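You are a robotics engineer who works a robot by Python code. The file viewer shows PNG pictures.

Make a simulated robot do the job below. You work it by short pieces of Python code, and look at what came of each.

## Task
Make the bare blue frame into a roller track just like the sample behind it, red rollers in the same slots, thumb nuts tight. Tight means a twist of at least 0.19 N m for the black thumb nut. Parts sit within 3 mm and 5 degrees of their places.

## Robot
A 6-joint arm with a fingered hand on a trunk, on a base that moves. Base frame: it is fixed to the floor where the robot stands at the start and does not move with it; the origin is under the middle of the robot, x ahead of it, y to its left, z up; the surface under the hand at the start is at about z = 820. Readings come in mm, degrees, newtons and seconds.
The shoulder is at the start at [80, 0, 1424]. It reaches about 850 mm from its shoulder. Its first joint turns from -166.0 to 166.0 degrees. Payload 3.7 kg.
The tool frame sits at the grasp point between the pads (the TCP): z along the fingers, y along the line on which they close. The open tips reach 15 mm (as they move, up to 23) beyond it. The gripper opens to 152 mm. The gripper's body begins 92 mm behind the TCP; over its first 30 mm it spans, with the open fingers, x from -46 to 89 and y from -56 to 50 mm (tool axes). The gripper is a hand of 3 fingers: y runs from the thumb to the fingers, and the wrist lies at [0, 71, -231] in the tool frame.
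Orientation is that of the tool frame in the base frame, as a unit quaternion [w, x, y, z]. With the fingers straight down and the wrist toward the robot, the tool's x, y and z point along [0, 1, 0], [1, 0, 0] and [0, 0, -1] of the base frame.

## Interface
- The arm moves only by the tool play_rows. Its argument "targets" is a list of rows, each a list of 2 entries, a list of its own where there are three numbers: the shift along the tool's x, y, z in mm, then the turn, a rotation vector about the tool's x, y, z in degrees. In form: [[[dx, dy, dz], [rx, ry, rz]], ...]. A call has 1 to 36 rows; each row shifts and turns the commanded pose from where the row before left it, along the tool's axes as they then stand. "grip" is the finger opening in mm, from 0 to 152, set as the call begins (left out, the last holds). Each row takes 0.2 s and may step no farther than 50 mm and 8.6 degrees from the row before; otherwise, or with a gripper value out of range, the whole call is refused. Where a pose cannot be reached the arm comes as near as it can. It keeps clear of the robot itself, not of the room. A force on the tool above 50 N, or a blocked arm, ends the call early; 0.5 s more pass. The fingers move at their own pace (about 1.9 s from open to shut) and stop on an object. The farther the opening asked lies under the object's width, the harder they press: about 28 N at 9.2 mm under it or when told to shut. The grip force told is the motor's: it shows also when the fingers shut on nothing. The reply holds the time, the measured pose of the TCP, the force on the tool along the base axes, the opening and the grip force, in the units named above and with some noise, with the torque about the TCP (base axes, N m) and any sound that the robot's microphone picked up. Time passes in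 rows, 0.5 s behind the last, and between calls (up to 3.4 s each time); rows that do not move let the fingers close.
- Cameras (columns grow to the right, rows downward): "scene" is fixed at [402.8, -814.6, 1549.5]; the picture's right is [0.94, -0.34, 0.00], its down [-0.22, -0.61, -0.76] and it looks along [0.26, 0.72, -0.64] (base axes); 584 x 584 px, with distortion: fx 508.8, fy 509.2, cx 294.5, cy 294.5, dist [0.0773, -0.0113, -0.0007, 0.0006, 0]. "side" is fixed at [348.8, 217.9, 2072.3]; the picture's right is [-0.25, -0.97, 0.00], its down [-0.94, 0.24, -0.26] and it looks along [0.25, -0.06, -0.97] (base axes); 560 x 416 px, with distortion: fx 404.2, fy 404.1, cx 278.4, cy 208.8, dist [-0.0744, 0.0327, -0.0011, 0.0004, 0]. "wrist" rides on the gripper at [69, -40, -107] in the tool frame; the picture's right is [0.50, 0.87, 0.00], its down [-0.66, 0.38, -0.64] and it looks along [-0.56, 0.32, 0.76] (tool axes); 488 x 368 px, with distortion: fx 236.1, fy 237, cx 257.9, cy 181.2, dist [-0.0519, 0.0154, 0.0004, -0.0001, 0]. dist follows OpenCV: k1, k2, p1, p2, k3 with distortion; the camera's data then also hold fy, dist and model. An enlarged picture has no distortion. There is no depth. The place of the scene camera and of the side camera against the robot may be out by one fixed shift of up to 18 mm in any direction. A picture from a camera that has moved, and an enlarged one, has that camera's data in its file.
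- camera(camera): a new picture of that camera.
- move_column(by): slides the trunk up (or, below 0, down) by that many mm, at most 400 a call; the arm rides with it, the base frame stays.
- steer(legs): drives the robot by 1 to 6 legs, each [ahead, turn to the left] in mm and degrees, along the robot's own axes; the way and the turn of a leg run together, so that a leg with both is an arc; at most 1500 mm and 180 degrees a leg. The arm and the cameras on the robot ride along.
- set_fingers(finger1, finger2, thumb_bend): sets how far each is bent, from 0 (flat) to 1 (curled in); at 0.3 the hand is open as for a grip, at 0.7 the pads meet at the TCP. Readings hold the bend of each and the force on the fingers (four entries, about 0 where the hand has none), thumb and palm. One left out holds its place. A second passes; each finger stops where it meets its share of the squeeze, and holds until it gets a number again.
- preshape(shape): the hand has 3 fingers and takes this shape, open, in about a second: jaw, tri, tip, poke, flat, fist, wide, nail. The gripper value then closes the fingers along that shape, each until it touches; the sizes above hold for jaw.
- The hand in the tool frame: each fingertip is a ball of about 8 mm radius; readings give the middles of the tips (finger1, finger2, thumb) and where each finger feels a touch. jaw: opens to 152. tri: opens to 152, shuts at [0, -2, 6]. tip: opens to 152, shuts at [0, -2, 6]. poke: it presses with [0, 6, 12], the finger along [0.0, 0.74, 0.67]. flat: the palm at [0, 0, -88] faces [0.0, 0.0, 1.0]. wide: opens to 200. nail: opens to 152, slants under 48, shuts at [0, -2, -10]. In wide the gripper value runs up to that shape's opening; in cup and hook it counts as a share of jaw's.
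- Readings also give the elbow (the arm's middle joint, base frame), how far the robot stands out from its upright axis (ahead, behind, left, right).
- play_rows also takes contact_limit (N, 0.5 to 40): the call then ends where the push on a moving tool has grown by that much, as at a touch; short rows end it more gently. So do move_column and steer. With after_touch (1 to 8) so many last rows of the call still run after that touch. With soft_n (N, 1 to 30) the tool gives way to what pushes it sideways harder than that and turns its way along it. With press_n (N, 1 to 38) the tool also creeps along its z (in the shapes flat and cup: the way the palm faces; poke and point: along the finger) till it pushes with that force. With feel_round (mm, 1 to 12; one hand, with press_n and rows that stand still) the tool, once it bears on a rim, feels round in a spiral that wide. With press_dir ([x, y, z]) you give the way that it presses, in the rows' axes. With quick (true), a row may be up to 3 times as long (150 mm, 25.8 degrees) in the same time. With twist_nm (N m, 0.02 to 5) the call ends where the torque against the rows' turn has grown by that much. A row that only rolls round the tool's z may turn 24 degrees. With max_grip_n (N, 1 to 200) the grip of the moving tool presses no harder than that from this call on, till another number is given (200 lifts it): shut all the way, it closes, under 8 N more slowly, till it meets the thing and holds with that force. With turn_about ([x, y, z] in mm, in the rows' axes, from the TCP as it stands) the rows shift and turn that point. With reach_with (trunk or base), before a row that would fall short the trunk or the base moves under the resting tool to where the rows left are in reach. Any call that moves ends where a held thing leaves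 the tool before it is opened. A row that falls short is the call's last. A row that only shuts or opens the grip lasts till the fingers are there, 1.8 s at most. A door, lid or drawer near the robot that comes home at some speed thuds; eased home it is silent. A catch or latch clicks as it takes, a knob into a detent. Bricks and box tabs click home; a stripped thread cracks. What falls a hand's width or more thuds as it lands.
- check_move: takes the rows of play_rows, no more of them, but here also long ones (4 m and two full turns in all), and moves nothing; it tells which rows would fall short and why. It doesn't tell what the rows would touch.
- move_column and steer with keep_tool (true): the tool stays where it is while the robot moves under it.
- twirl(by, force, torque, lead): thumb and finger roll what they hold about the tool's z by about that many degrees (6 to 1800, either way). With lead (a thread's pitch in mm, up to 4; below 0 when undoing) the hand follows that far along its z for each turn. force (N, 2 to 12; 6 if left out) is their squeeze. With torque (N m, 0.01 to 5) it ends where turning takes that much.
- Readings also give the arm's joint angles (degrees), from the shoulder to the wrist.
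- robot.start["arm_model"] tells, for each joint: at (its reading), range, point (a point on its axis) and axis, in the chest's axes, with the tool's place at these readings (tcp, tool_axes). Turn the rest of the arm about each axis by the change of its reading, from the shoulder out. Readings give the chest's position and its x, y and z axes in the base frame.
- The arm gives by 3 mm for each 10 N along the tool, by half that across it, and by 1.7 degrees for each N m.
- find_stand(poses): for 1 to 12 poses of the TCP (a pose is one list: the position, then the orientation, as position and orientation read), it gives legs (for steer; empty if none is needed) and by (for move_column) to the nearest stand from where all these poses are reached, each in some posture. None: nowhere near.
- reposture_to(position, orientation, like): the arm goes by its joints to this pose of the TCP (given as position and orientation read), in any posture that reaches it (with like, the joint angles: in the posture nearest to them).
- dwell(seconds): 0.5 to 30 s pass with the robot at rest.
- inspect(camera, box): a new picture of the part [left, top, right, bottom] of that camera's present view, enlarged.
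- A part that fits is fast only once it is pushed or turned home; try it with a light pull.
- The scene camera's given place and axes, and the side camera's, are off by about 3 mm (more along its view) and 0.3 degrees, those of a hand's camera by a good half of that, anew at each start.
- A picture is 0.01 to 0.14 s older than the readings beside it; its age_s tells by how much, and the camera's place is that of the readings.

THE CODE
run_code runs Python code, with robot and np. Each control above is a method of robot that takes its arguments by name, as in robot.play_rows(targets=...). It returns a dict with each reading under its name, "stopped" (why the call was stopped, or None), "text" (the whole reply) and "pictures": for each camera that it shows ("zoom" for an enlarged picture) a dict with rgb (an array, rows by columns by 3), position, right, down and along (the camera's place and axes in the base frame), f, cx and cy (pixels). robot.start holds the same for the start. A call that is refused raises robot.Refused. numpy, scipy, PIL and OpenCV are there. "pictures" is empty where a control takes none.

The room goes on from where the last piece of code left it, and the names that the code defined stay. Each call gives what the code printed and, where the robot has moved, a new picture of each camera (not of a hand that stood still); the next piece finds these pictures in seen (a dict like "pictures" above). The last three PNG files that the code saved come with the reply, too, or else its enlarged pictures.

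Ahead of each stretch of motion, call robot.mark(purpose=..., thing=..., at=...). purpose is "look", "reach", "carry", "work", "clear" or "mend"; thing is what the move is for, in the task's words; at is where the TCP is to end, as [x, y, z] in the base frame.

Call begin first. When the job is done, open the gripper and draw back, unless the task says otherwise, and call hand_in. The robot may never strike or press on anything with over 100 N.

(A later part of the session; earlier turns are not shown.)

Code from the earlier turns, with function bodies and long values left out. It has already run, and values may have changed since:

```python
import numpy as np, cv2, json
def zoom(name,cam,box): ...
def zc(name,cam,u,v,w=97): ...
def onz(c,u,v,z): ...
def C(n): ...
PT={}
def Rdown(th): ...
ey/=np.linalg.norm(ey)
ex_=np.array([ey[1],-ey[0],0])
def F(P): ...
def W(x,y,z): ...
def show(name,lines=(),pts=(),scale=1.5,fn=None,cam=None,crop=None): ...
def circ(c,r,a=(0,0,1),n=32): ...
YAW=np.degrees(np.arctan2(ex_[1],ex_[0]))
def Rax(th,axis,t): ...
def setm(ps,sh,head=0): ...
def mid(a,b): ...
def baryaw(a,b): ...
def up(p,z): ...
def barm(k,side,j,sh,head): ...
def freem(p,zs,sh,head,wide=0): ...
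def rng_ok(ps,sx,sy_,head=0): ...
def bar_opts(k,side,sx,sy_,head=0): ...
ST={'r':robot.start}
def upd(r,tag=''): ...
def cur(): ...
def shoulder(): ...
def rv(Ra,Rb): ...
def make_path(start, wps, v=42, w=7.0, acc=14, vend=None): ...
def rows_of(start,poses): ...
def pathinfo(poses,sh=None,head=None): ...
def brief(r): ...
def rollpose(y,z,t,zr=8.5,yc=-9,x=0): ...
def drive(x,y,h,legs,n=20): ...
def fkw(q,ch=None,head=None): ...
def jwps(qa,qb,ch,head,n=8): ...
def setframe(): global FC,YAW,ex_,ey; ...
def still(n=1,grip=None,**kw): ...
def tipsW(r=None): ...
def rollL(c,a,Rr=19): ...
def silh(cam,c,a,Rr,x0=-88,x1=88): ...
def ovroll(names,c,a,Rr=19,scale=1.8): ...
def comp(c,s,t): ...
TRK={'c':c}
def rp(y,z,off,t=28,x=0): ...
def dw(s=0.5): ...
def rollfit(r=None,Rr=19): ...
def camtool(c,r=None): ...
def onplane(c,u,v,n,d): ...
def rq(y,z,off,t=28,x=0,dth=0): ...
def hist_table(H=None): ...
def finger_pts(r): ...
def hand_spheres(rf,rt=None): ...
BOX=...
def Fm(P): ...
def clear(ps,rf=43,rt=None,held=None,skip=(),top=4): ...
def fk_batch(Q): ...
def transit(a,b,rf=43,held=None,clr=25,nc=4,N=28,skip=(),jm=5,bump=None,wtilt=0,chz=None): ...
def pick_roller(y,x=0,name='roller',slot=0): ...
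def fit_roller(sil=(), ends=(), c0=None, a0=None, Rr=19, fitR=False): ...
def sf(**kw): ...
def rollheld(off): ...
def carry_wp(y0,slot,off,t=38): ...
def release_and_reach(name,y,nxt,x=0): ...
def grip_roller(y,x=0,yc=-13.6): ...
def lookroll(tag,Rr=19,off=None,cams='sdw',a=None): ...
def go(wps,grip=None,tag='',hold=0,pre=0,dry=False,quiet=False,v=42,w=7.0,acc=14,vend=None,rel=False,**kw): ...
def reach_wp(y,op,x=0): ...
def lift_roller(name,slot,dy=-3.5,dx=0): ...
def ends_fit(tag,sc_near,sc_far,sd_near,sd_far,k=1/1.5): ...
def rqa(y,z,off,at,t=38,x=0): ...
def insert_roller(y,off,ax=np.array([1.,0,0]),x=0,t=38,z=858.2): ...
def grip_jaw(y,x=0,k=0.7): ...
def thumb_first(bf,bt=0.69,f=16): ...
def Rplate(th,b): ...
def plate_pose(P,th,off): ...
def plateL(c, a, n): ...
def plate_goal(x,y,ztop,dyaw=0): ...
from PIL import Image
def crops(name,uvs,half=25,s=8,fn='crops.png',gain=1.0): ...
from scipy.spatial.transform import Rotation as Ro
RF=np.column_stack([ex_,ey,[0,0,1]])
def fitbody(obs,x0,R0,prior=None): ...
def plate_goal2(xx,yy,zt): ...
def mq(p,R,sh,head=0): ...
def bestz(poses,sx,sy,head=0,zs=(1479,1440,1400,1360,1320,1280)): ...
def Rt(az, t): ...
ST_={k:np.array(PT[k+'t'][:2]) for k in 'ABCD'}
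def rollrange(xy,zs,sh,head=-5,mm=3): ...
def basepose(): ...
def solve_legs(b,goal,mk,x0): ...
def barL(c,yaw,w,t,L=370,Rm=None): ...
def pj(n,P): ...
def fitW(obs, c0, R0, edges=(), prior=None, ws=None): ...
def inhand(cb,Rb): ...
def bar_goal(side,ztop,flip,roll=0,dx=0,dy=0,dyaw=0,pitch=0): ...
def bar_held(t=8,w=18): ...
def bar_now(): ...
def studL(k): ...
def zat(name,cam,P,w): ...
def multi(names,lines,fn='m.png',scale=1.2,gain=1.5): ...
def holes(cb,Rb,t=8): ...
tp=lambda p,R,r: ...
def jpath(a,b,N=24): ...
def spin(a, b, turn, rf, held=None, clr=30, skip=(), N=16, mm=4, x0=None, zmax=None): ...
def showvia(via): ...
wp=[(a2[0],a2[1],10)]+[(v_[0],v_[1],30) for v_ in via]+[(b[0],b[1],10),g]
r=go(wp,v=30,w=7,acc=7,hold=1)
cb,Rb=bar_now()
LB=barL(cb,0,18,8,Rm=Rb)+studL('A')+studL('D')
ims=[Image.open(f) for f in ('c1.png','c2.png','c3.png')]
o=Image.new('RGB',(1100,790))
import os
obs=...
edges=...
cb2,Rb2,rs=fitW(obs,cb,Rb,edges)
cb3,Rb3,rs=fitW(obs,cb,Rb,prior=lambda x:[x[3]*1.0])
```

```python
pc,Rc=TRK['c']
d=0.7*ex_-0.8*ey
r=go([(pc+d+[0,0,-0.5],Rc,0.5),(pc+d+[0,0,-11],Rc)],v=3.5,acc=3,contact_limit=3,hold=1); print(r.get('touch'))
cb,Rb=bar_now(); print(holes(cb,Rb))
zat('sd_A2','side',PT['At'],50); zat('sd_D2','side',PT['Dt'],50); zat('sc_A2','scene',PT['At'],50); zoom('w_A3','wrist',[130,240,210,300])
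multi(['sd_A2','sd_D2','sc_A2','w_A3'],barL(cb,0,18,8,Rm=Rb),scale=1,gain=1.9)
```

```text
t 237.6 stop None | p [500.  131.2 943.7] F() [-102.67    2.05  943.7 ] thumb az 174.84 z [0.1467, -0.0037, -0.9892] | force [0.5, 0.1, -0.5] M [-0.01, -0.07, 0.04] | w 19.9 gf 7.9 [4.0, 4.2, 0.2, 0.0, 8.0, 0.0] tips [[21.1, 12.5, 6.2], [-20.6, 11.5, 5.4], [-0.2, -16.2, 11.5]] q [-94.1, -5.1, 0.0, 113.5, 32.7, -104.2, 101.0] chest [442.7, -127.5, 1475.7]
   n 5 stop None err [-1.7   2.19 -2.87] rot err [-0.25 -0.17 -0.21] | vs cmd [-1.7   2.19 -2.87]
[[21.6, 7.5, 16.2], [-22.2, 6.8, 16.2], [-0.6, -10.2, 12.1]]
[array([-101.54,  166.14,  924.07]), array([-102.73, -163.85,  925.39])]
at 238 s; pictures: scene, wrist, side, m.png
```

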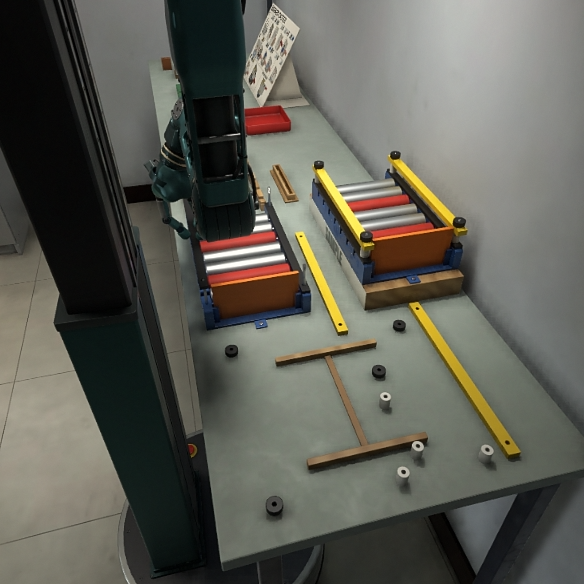

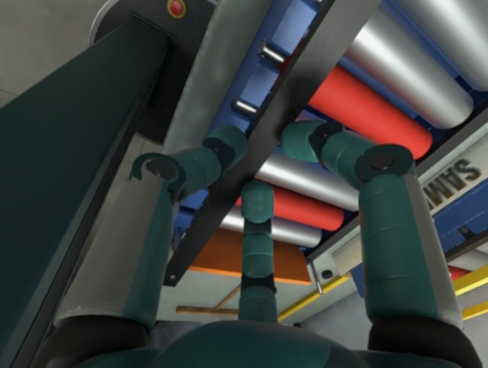

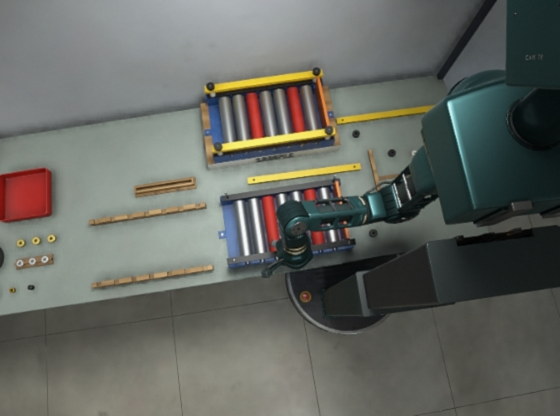

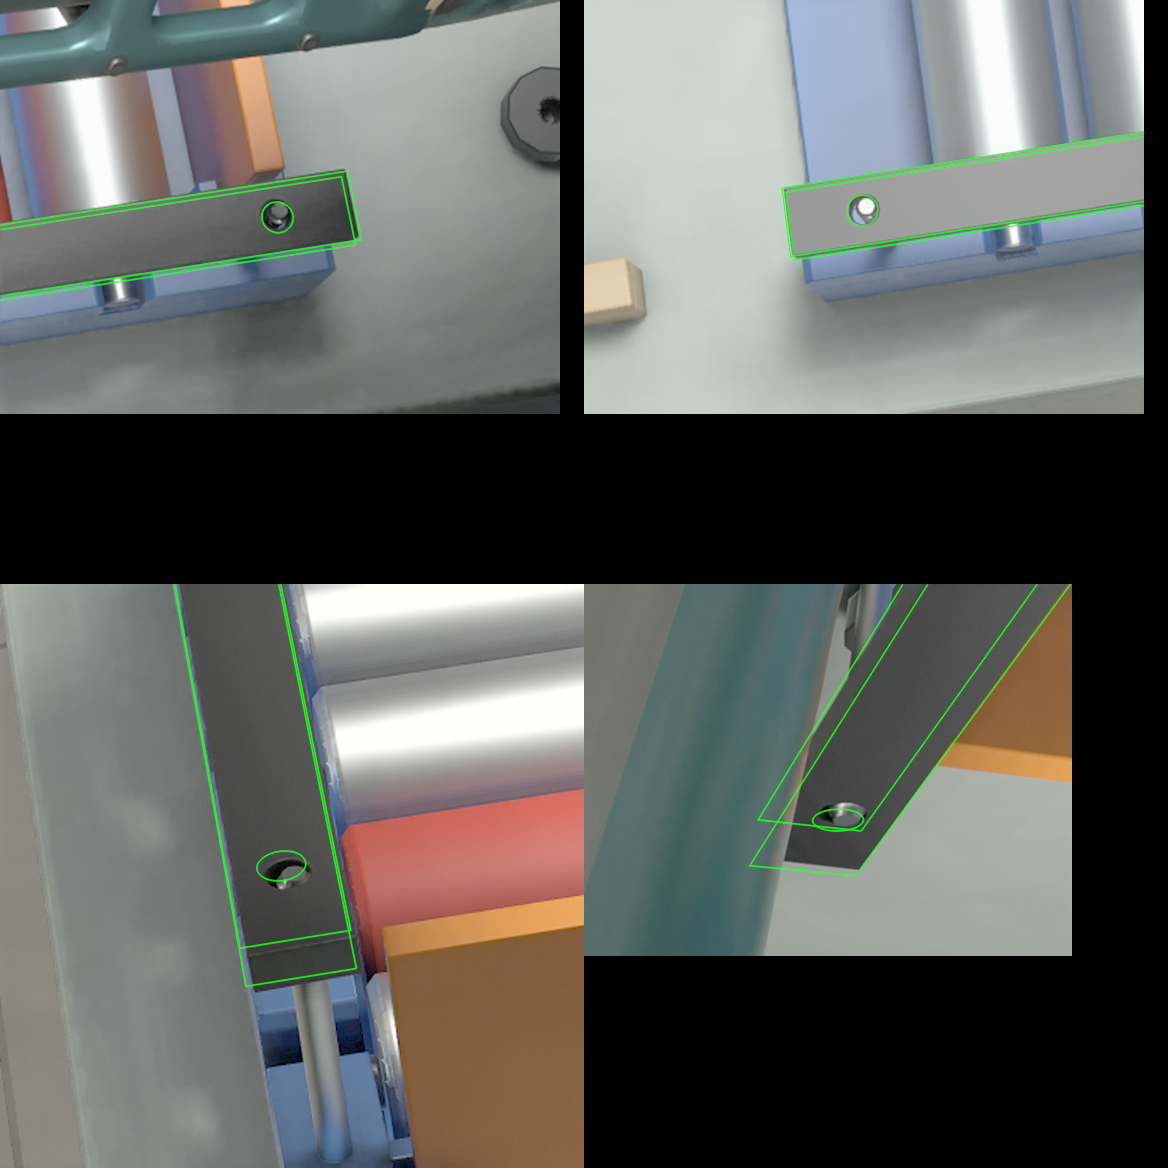

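```python
pc,Rc=TRK['c']
d=0.7*ex_-0.4*ey
r=go([(pc+d+[0,0,-15],Rc,5),(pc+d+[0,0,-52],Rc)],v=10,acc=8,contact_limit=4); print(r.get('touch'))
cb,Rb=bar_now(); print(holes(cb,Rb))
zat('sd_D3','side',PT['Dt'],50); zat('sc_A3','scene',np.array(PT['At'])-[0,0,40],60); zoom('w_A5','wrist',[130,240,210,300]); zoom('w_A4','wrist',[150,90,370,256])
LBn=barL(W(-101,0,879.3),YAW,18,8)
multi(['sd_D3','w_A4','sc_A3','w_A5'],LBn,scale=1)
```

```text
t 239.4 stop stopped in row 4: the force on the tool changed by as much as was asked; the commanded pose now lies on the row's line, as far along as the tool got | p [501.6 131.9 921.1] F() [-101.14    2.89  921.1 ] thumb az 175.33 z [0.1439, -0.003, -0.9896] | force [-2.1, -1.4, -1.3] M [0.02, 0.05, 0.13] | w 18.9 gf 7.3 [0.0, 6.3, 0.1, 0.1, 7.9, 0.0] tips [[20.0, 11.7, 6.9], [-21.8, 12.6, 5.4], [0.3, -14.8, 9.4]] q [-93.8, -5.5, 0.0, 109.1, 32.2, -100.4, 97.8] chest [441.5, -127.8, 1475.3]
   n 6 stop stopped in row 4: the force on the tool changed by as much as was asked; the commanded pose now lies on the row's line, as far along as the tool got err [-0.76  3.35 26.53] rot err [-0.27 -0.01  0.28] | vs cmd [-0.76  3.35 26.53]
[None, [-23.0, 8.1, 15.9], [0.6, -9.4, 12.0]]
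[array([-101.45,  166.97,  901.35]), array([ -99.85, -163.02,  902.91])]
at 239 s; pictures: scene, wrist, side, m.png
```

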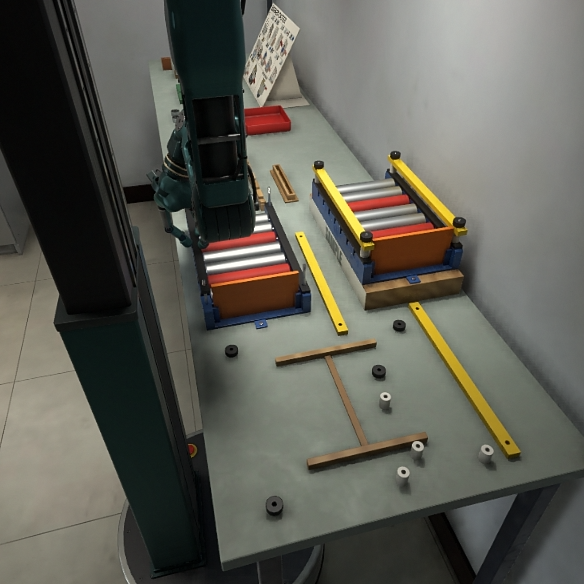

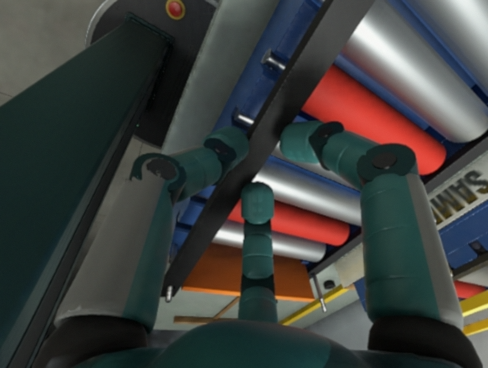

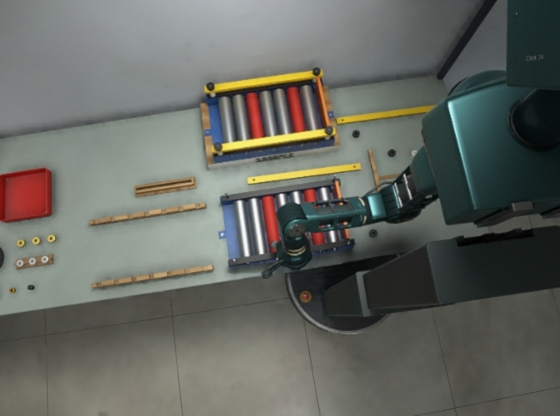

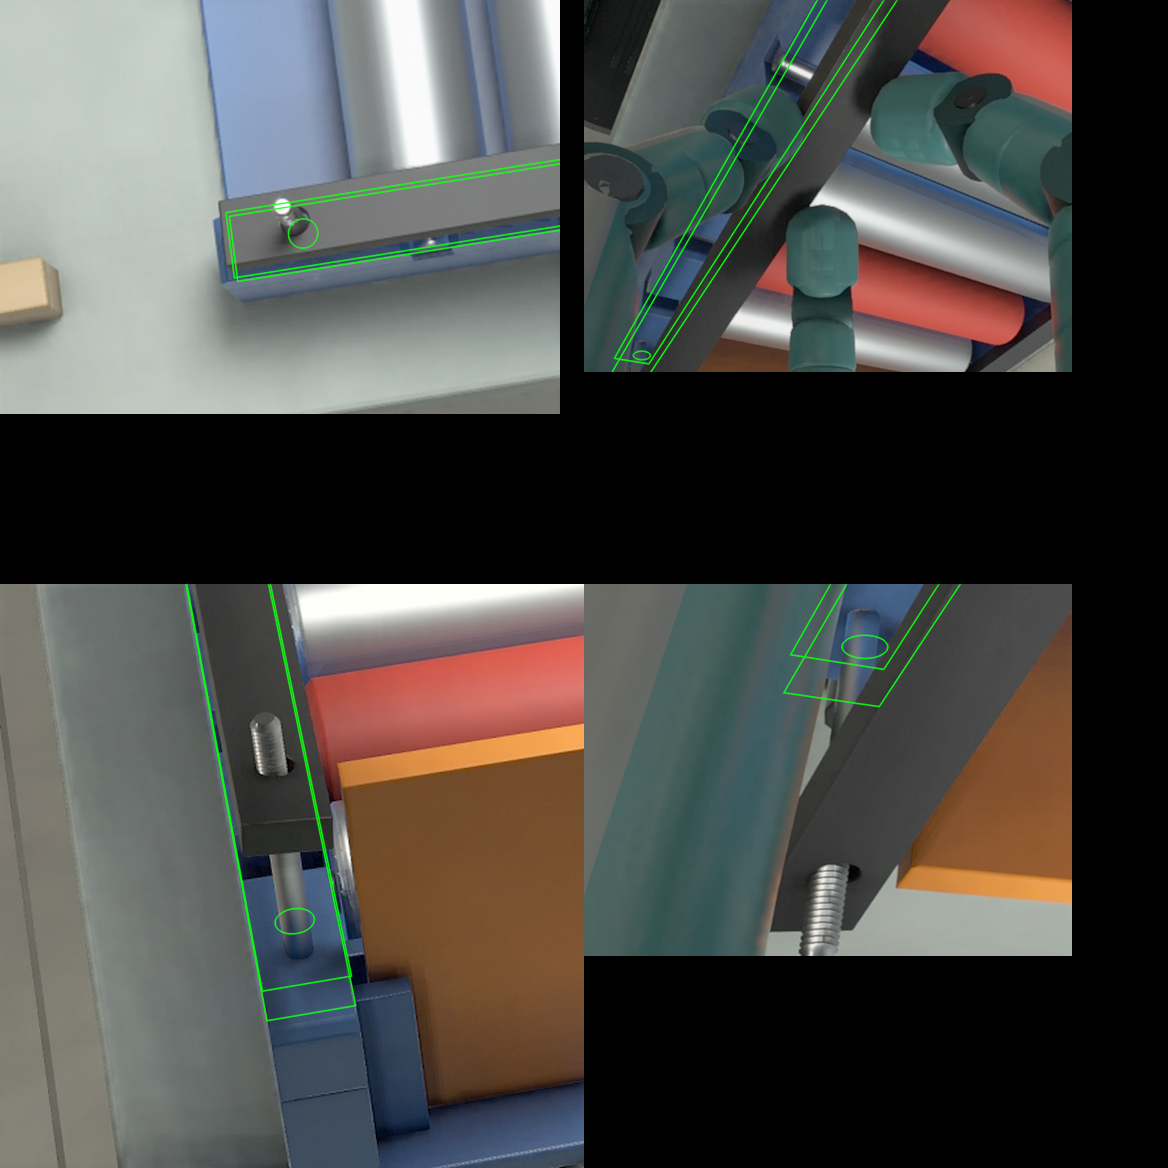

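```python
obs=[('sd_D3',(0,-165,0),295,220.5),('sc_A3',(0,165,0),274.5,183),('sc_A3',(9,185,0),241,241),('sc_A3',(-9,185,0),331,235),('sc_A3',(9,185,-8),243,273),('sc_A3',(-9,185,-8),331,266),('w_A5',(0,165,0),253,289),('w_A5',(-9,185,0),269,346),('sd_D3',(-9,-185,0),219,201)]
edges=[('w_A4',(-9,-20,0),(-9,-60,0),366,0),('w_A4',(9,-20,-8),(9,-60,-8),271,0)]
cb2,Rb2,rs=fitW(obs,cb,Rb,edges); print(np.round(rs,2)); print(holes(cb2,Rb2,0),holes(cb2,Rb2), np.degrees(Ro.from_matrix(RF.T@Rb2).as_euler('yxz')))
BO_,BR_=inhand(cb2,Rb2); print(BO_,BR_)
for q in [t for t in ST['r']['touch'] if t]+ST['r']['fingertips']: print(np.round(BR_.T@(np.array(q)-BO_),1))
multi(['sd_D3','w_A4','sc_A3','w_A5'],barL(cb2,0,18,8,Rm=Rb2),scale=1,gain=1.9)
```

```text
[ 0.69  0.26 -0.17 -0.53 -0.43 -0.03  0.04 -0.44 -0.53  0.24  0.25  0.    0.13 -0.25  0.32 -0.44  0.43  0.06  0.49  0.25]
[array([-100.41,  164.37,  898.17]), array([-100.43, -164.89,  920.25])] [array([-101.14,  163.84,  890.22]), array([-101.16, -165.42,  912.31])] [ -5.22   3.84 180.  ]
[-3.26 -1.03 11.84] [[ 0.02 -1.    0.07]
 [-0.97 -0.    0.23]
 [-0.23 -0.08 -0.97]]
[-10.2  19.4  -3.3]
[ 8.2 -3.9 -1.8]
[-10.8 -22.8   9.5]
[-12.1  19.    8. ]
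[14.  -3.4 -0.6]
at 239 s; pictures: m.png
```

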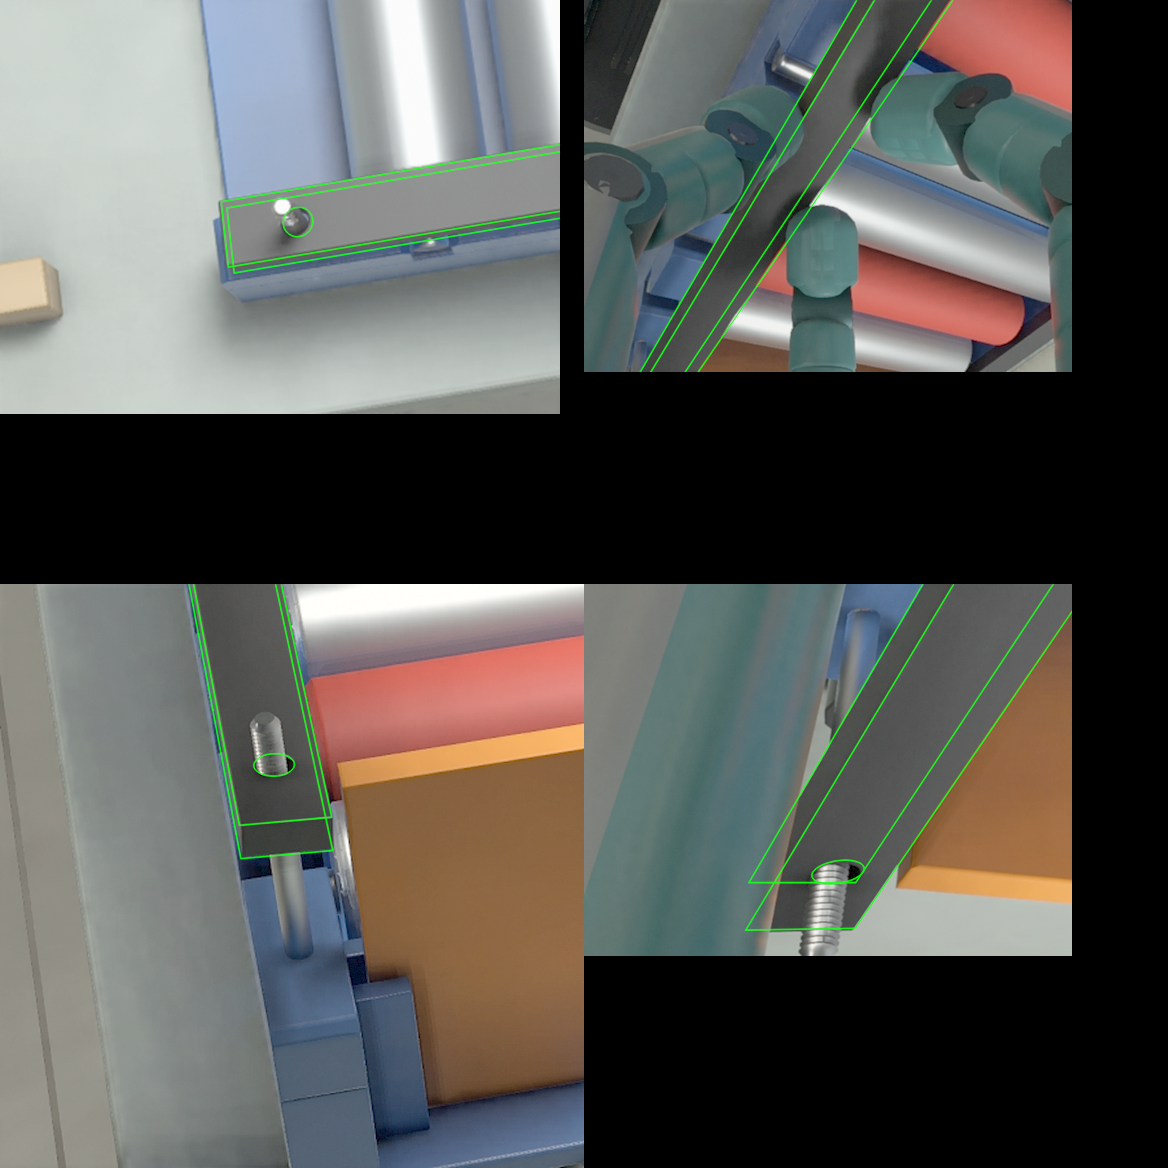

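```python
pc,Rc=TRK['c']; print(pc,cur()[0])
d=-1.3*ex_-1.2*ey
R2=Ro.from_rotvec(np.radians(2.5)*ex_+np.radians(-2)*ey).as_matrix()@Rc   # near end down, roll eased
pb=cb2-4*Rb2[:,2]; p0=cur()[0]
def about(Rn): return pc+(Rn@Rc.T-np.eye(3))@(p0-pb)
r=go([(pc+d+[0,0,-1],Rc,0.5),(about(R2)+d+[0,0,-14],R2,3),(about(R2)+d+[0,0,-29],R2)],v=4.5,acc=3,contact_limit=4); print(r.get('touch'))
zat('sd_D4','side',PT['Dt'],50); zat('sc_A4','scene',np.array(PT['At'])-[0,0,40],60); zoom('w_A5','wrist',[130,240,210,300]); zoom('w_A4','wrist',[150,90,370,256])
multi(['sd_D4','w_A4','sc_A4','w_A5'],LBn,scale=1)
```

```text
[501.6 131.9 921.1] [501.6 131.9 921.1]
t 241.4 stop None | p [499.8 130.1 893.5] F() [-102.77    0.94  893.5 ] thumb az 174.75 z [0.1834, 0.0385, -0.9823] | force [-3.3, 0.2, 0.5] M [0.05, 0.05, 0.13] | w 18.6 gf 7.1 [0.0, 5.7, 0.0, 0.0, 8.3, 0.0] tips [[20.0, 11.7, 6.9], [-21.3, 11.9, 8.1], [0.3, -14.8, 9.4]] q [-95.9, -8.0, 0.0, 105.4, 29.5, -92.2, 95.0] chest [441.7, -125.5, 1475.8]
   n 8 stop None err [ 0.22 -0.08  1.29] rot err [ 0.13 -0.07 -0.15] | vs cmd [ 0.22 -0.08  1.29]
[None, [-23.5, 8.4, 16.1], [0.3, -9.1, 12.0]]
at 241 s; pictures: scene, wrist, side, m.png
```

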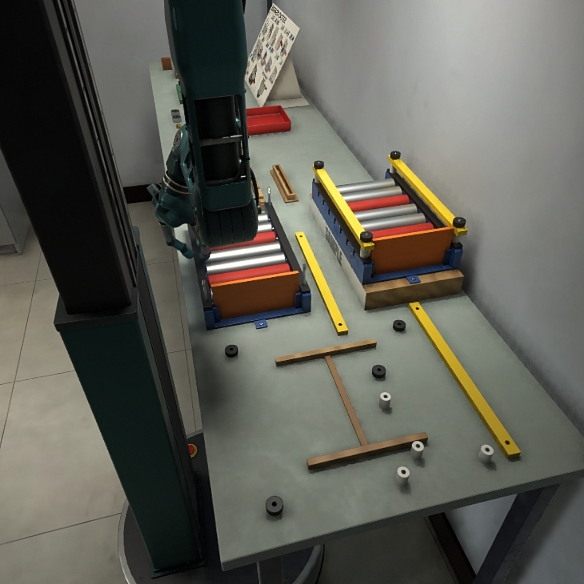

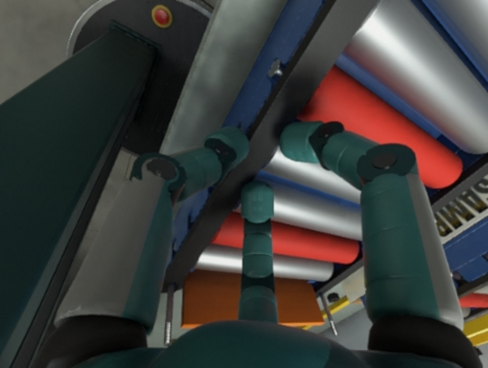

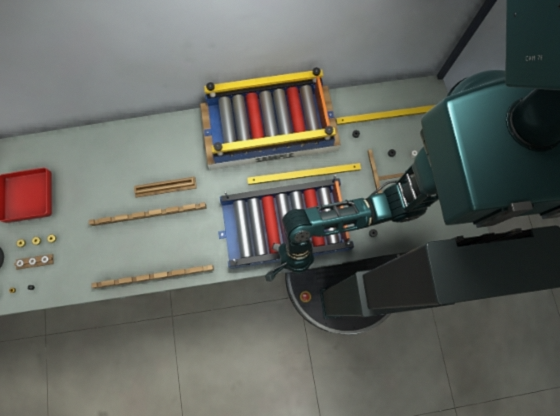

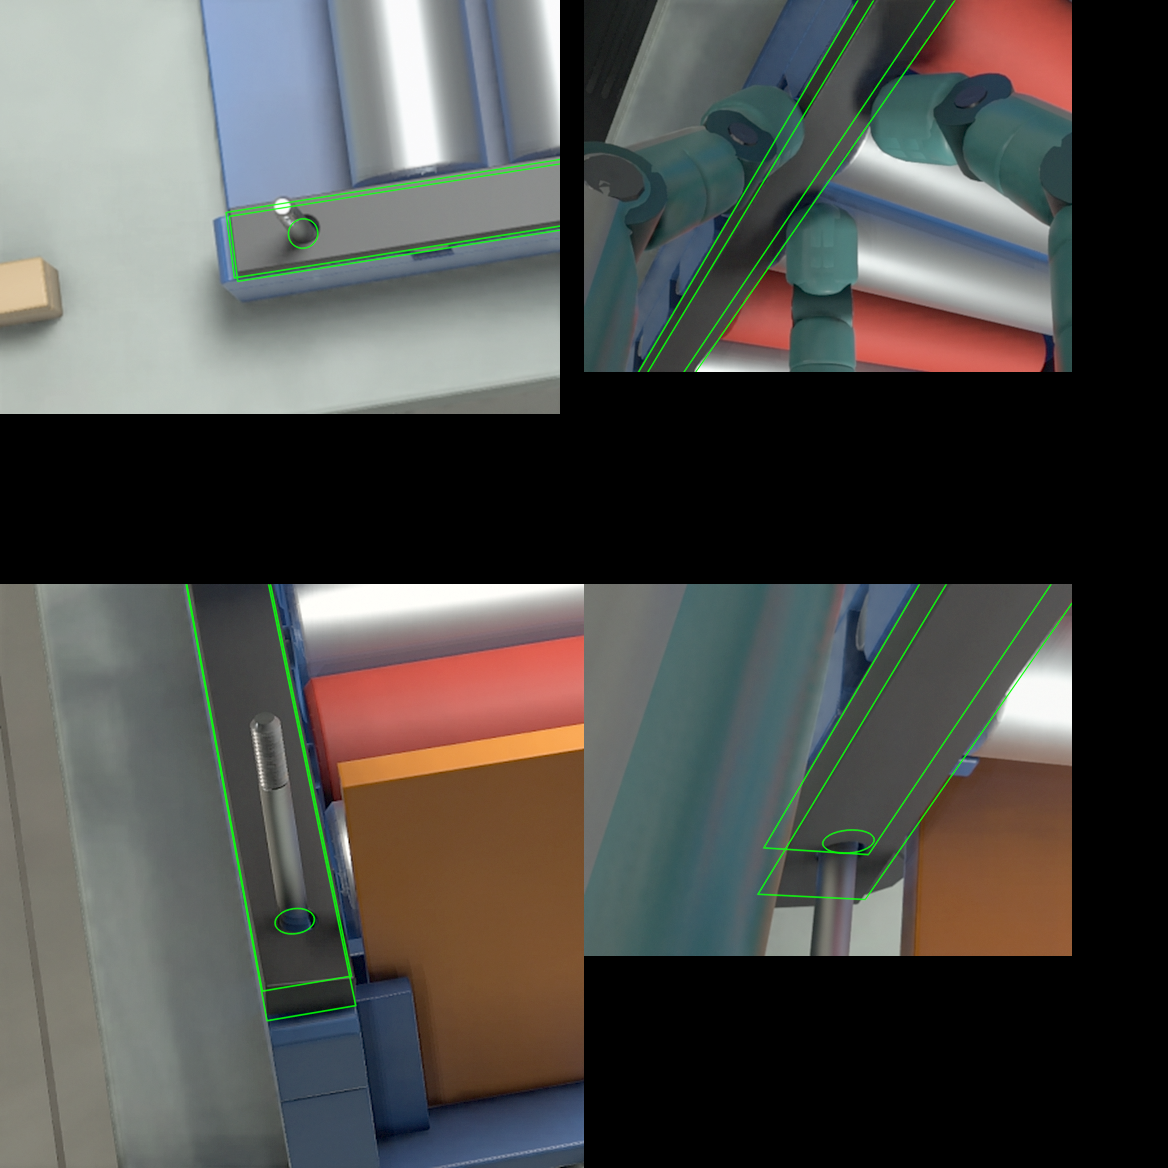

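```python
sh,hd=shoulder(); print(sh,hd)
for nm,xy,zs in [(k,ST_[k],(905,935,963)) for k in 'ABCD']+[(k,np.array(PT[k][:2]),(845,)) for k in ['S1','S2','S3','S4']]:
    for z in zs:
        s=f'{nm} {z}: '
        for az in range(-175,185,15):
            m,q=mq(np.r_[xy,z],Rdown(az),sh,hd)
            s+=(f'{az}:{m:.0f}({q[6]:.0f}) ' if m>0 else '')
        print(s)
```

```text
[ 520.94 -135.75 1475.83] -7.3716271071098864
A 905: -175:9(72) -160:2(64) 20:3(-65) 35:9(-73) 50:7(-81) 65:6(-91) 80:10(-104) 95:21(-129) 125:21(125) 140:19(102) 155:14(90) 170:14(80) 
A 935: -175:4(76) 35:6(-77) 50:7(-85) 65:6(-95) 80:10(-108) 95:14(-132) 125:14(128) 140:15(106) 155:14(93) 170:14(84) 
A 963: 35:1(-81) 50:7(-89) 65:6(-99) 80:8(-112) 95:8(-135) 125:8(131) 140:8(109) 155:9(97) 170:9(88) 
B 905: -70:3(-74) -55:11(-84) -40:7(-95) -25:3(-106) 110:1(82) 125:1(72) 
B 935: -55:7(-89) -40:7(-99) -25:3(-110) 110:2(87) 
B 963: -55:2(-93) -40:8(-103) -25:4(-114) 110:0(91) 
C 905: -175:2(50) -55:3(-51) -40:10(-66) -25:17(-80) -10:24(-93) 5:27(-107) 20:25(-122) 35:24(-139) 50:13(-159) 80:15(157) 95:24(138) 110:25(121) 125:27(106) 140:24(92) 155:16(78) 170:9(65) 
C 935: -175:7(56) -160:5(41) -145:1(26) -85:1(-27) -70:5(-42) -55:8(-57) -40:12(-71) -25:19(-84) -10:26(-98) 5:26(-111) 20:25(-126) 35:24(-142) 50:11(-161) 80:13(159) 95:24(141) 110:25(125) 125:27(110) 140:26(97) 155:18(83) 170:12(70) 
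C 963: -175:1(60) -55:1(-61) -40:7(-75) -25:14(-89) -10:22(-102) 5:27(-115) 20:25(-129) 35:24(-145) 50:10(-162) 80:11(161) 95:24(144) 110:25(128) 125:27(114) 140:21(101) 155:13(87) 170:7(74) 
D 905: -175:19(78) -160:12(64) -145:8(51) -130:5(37) -115:3(23) -100:1(9) -85:1(-4) -70:2(-17) -55:5(-31) -40:6(-45) -25:10(-59) -10:13(-72) 5:11(-85) 20:11(-98) 35:13(-112) 50:15(-127) 65:17(-145) 80:7(-165) 110:19(153) 125:22(134) 140:23(118) 155:25(104) 170:26(91) 
D 935: -175:13(82) -160:6(69) -145:1(55) -25:4(-63) -10:10(-77) 5:11(-90) 20:11(-103) 35:13(-116) 50:15(-131) 65:17(-147) 80:6(-166) 110:17(155) 125:22(137) 140:23(122) 155:24(108) 170:21(95) 
D 963: -175:8(86) -160:1(73) -10:5(-81) 5:11(-94) 20:11(-106) 35:13(-120) 50:15(-134) 65:17(-150) 80:5(-167) 110:15(157) 125:22(140) 140:23(125) 155:24(112) 170:16(99) 
S1 845: -175:3(-46) -160:9(-58) -145:16(-69) -130:19(-81) -115:19(-92) -100:19(-105) -85:19(-120) -70:18(-139) -55:8(-164) -40:3(169) -25:19(143) -10:19(123) 5:19(108) 20:19(95) 35:19(83) 50:17(71) 65:10(60) 80:4(48) 
S2 845: -175:15(-51) -160:20(-64) -145:24(-76) -130:22(-89) -115:21(-102) -100:20(-117) -85:20(-135) -70:15(-157) -40:19(152) -25:20(130) -10:20(113) 5:21(99) 20:23(86) 35:24(73) 50:19(61) 65:13(48) 80:9(36) 95:5(23) 110:3(11) 125:3(-1) 140:4(-13) 155:6(-26) 170:10(-39) 
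S3 845: -175:15(-58) -160:21(-70) -145:23(-83) -130:22(-96) -115:21(-110) -100:20(-126) -85:20(-146) -70:1(-171) -55:9(163) -40:20(140) -25:20(121) -10:21(105) 5:22(92) 20:24(79) 35:19(66) 50:13(54) 65:8(41) 80:4(28) 95:2(16) 110:0(4) 125:0(-7) 140:2(-19) 155:5(-32) 170:10(-45) 
S4 845: -115:4(-87) -100:10(-103) -85:16(-122) -70:19(-143) -55:2(-170) -40:10(162) -25:18(137) -10:14(116) 5:9(99) 20:2(82)
at 241 s; pictures: none, as the robot has not moved
```

```python
for u,v in [(75,461),(80,474),(404,381),(410,392),(265,123),(270,132),(125,172),(140,170)]:
    print(np.round(onz(C('sc_s3'),u,v,835.6),1), np.round(onz(C('sc_s3'),u,v,825),1))
BOX['barN']=([-110,-185,860],[-92,185,879.5])
def spacer_pose(k,az,z=841.5,lean=None):
    R=Rdown(az) if lean is None else Rdown(az)@Ro.from_rotvec(np.radians(lean)).as_matrix()
    return np.r_[PT[k][:2],z-6]-6*R[:,2],R
pc,Rc=TRK['c']
g=spacer_pose('S1',20)
a=(pc+2*ex_+[0,0,45],Rt(170,6)); b=(g[0]+[0,0,42],g[1])
via=transit(a,b,rf=26,clr=26,skip=('S1','barN','rollers','N2','table'))
showvia(via)
wp=[(pc+2*ex_+[0,0,12],Rc,8),(a[0],a[1],20)]+[(v_[0],v_[1],30) for v_ in via]+[(b[0],b[1],15),(g[0]+[0,0,16],g[1])]
ps=go(wp,v=48,w=8.4,acc=12,dry=True); print(clear(ps[2:-2],rf=26,top=6))
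```

```text
[ 558.5 -410.4  835.6] [ 561.  -404.2  825. ]
[ 558.2 -418.8  835.6] [ 560.7 -412.8  825. ]
[ 757.4 -426.8  835.6] [ 762.9 -420.9  825. ]
[ 756.8 -434.6  835.6] [ 762.3 -428.8  825. ]
[ 777.2 -208.5  835.6] [ 782.9 -199.3  825. ]
[ 776.4 -217.6  835.6] [ 782.2 -208.6  825. ]
[ 667.8 -218.1  835.6] [ 672.  -209.1  825. ]
[ 678.  -219.9  835.6] [ 682.3 -210.9  825. ]
[536. 100. 942.] 159 [ 0.09 -0.04 -1.  ] 13.6 [ -82.  -11.    0.  118.   35. -101.  105.]
[570.  75. 950.] 148 [ 0.06 -0.07 -1.  ] 12.3 [ -71.  -14.    0.  123.   36. -103.  106.]
[604.  51. 959.] 136 [ 0.04 -0.08 -1.  ] 10.3 [ -59.  -16.    0.  126.   36. -105.  107.]
[636.  24. 966.] 125 [ 0.01 -0.09 -1.  ] 8.1 [ -46.  -16.    0.  127.   37. -107.  108.]
[665.  -7. 970.] 114 [-0.01 -0.1  -1.  ] 6.3 [ -34.  -16.    0.  128.   37. -109.  108.]
[690. -43. 971.] 102 [-0.03 -0.09 -1.  ] 5.2 [ -21.  -16.    0.  128.   38. -110.  107.]
[709. -81. 969.] 91 [-0.04 -0.08 -1.  ] 5.0 [  -8.  -15.    0.  128.   38. -110.  105.]
[ 723. -122.  963.] 80 [-0.05 -0.07 -1.  ] 5.8 [   4.  -15.    0.  126.   38. -109.  104.]
[ 730. -163.  953.] 69 [-0.05 -0.05 -1.  ] 7.8 [  15.  -14.    0.  123.   38. -107.  102.]
[ 732. -204.  939.] 58 [-0.05 -0.04 -1.  ] 10.9 [  26.  -13.    0.  119.   38. -104.  100.]
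[ 730. -244.  922.] 47 [-0.04 -0.02 -1.  ] 15.1 [  35.  -11.    0.  114.   38. -100.   99.]
[ 727. -285.  905.] 36 [-0.03 -0.01 -1.  ] 18.7 [ 43.  -9.   0. 108.  38. -95.  98.]
n=23 margin 5.0 at row 11 q=[ -11.  -15.    0.  128.   38. -110.  105.] maxstep 9
every row is in reach
fingertips at the last pose, as now bent (base frame): [[719.0, -374.0, 851.0], [705.0, -334.0, 850.0], [738.0, -346.0, 847.0]]
[('studB', (23.4, 9, 35)), ('S1', (26.1, 18, 11)), ('sampleTop', (33.3, 12, 27)), ('sample', (40.6, 12, 31)), ('plate', (40.6, 8, 23)), ('barN', (41.9, 0, 35))]
at 241 s; pictures: scene, wrist, side
```

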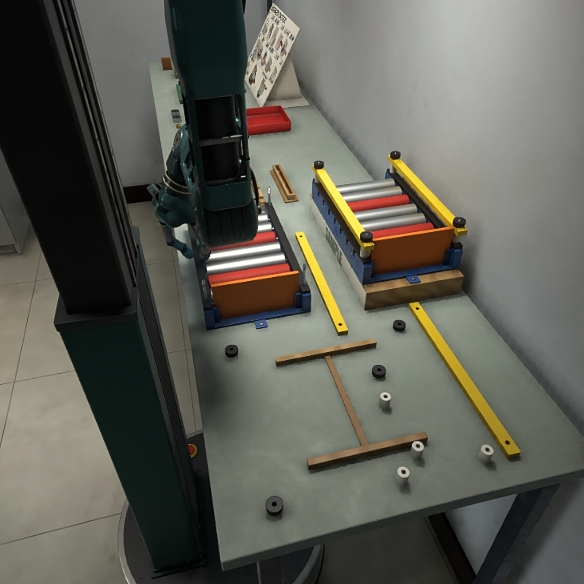

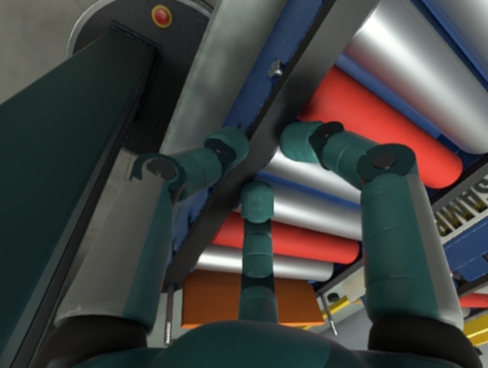

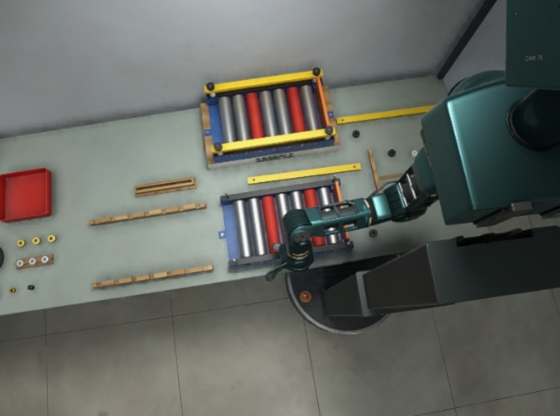

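```python
robot.mark(purpose='reach',thing='white spacer',at=[round(float(v),1) for v in g[0]])
r=go(wp,grip=32,pre=1,v=48,w=8.4,acc=12,hold=1)
def spL(top,ax=(0,0,1),h=25,R_=9,r_=3.5):
    top=np.array(top,float); ax=np.array(ax,float)
    return [np.array(circ(top,R_,ax)),np.array(circ(top,r_,ax)),np.array(circ(top-h*ax,R_,ax))]
zoom('w_s1','wrist',[200,110,320,200]); zat('sc_A5','scene',np.array(PT['At'])-[0,0,40],60); zat('sd_D5','side',PT['Dt'],50); zat('sd_A5','side',PT['At'],50)
multi(['w_s1','sc_A5','sd_D5','sd_A5'],spL(PT['S1'])+LBn,scale=1)
```

```text
t 248.0 stop None | p [ 724.5 -351.5  857.4] F() [ 164.97 -458.13  857.4 ] thumb az 19.79 z [0.0023, 0.0033, -1.0] | force [0.6, -0.6, -0.1] M [0.0, -0.01, 0.02] | w 32.2 gf 0.2 [0.1, 0.1, 0.0, 0.0, 0.0, 0.0] tips [[21.2, 11.4, 6.1], [-21.1, 11.9, 5.9], [0.1, -23.8, 5.4]] q [53.1, -3.4, 0.0, 91.0, 40.0, -82.0, 96.1] chest [442.9, -127.2, 1475.5]
   n 25 stop None err [-1.42 -2.59 -0.1 ] rot err [ 0.19 -0.13 -0.21] | vs cmd [-1.42 -2.59 -0.1 ]
at 248 s; pictures: scene, wrist, side, m.png
```

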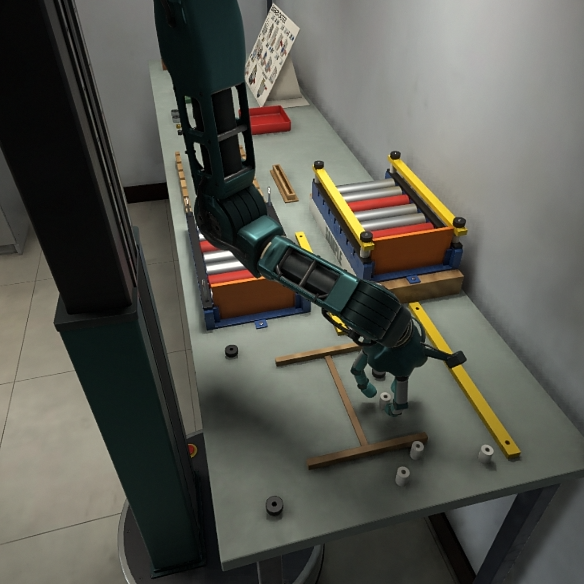

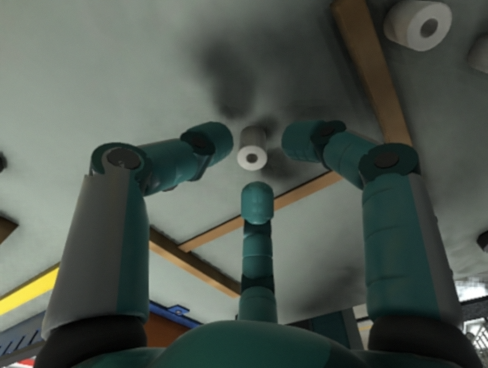

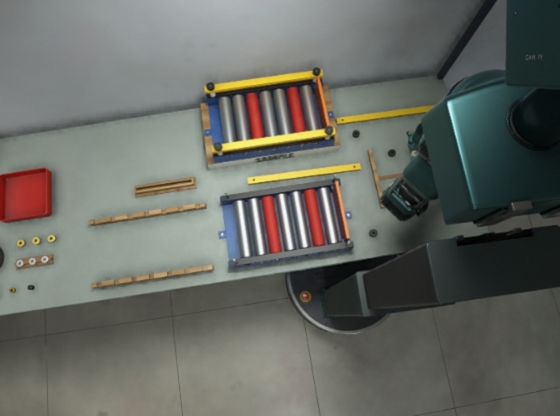

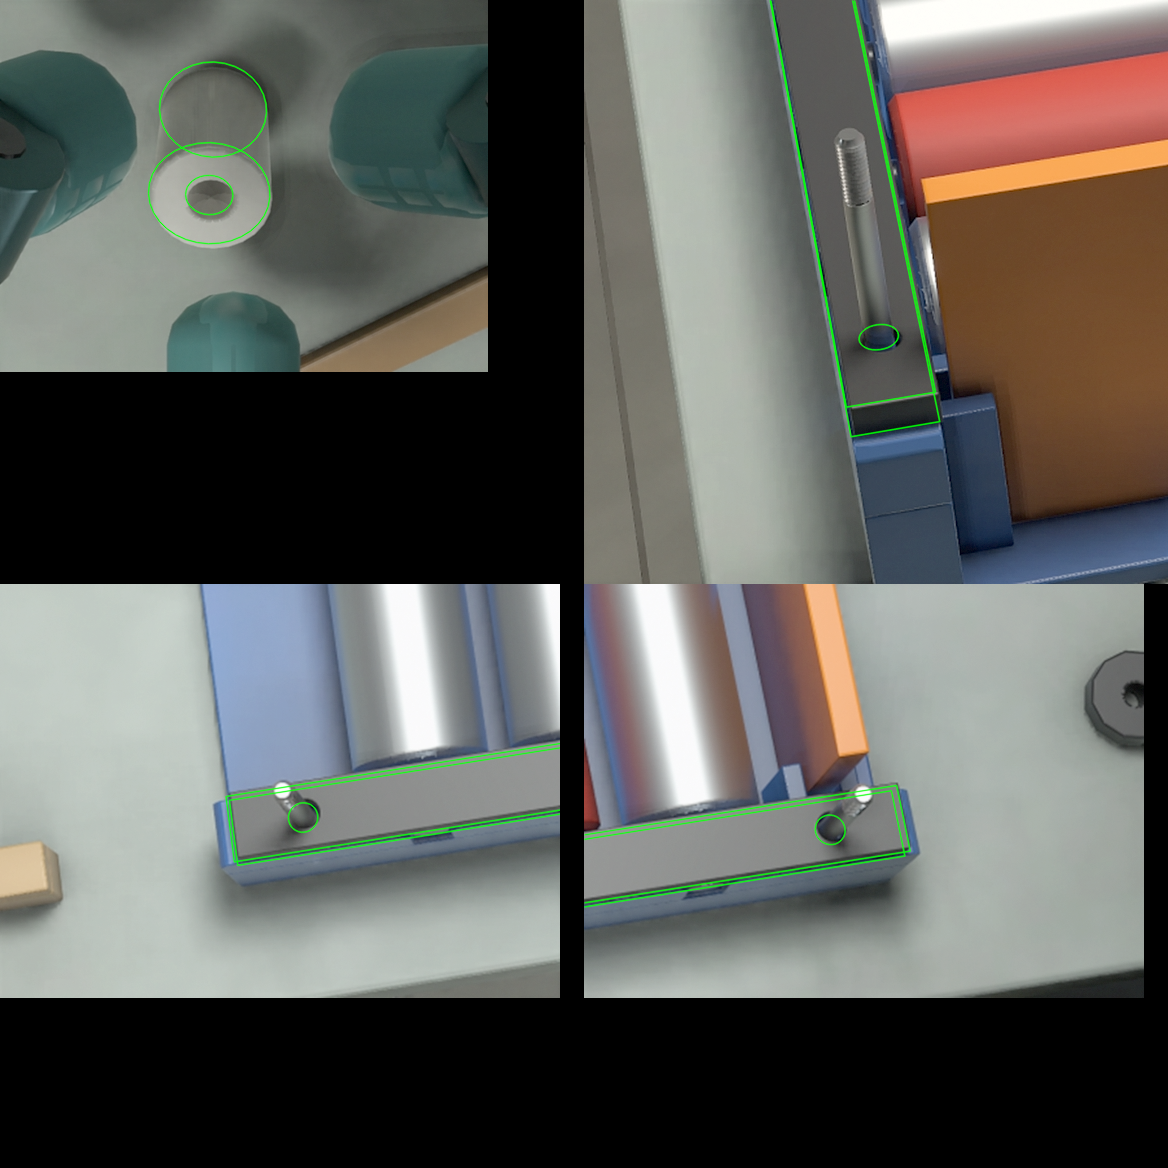

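```python
def err_to(g):
    p,R=cur(); return p-g[0]
r=go([(g[0]+[0,0,10],g[1],3),g],v=7,acc=6,rel=0.6,hold=1)
e=err_to(g); print('err',e)
zoom('w_s1b','wrist',[200,110,320,200]); zc('sc_sp','scene',440,455,130)
multi(['w_s1b','sc_sp'],sum([spL(PT[k]) for k in ('S1','S2','S3','S4')],[]),scale=1.2)
if np.hypot(*e[:2])<1.3 and abs(e[2])<2:
    r=sf(finger1=0.70,finger2=0.70,thumb_bend=0.70); print(r.get('touch'))
    zoom('w_s1c','wrist',[200,110,320,200]); show('w_s1c',lines=spL(PT['S1']),scale=2)
```

```text
t 249.1 stop None | p [ 723.7 -348.1  839.9] F() [ 163.87 -454.82  839.9 ] thumb az 19.79 z [0.0023, 0.0033, -1.0] | force [0.5, 0.2, -0.1] M [-0.03, -0.01, 0.0] | w 32.2 gf 0.1 [0.0, 0.1, 0.1, 0.1, 0.1, 0.0] tips [[21.2, 11.4, 6.1], [-21.1, 11.9, 5.9], [0.1, -23.8, 5.4]] q [52.9, -3.3, 0.0, 87.2, 40.4, -78.9, 93.8] chest [442.8, -127.2, 1475.5]
   n 4 stop None err [-2.22  0.81 -1.6 ] rot err [ 0.19 -0.13 -0.21] | vs cmd [-3.07 -0.74 -1.66]
err [-2.22  0.81 -1.6 ]
at 249 s; pictures: scene, wrist, side, m.png
```

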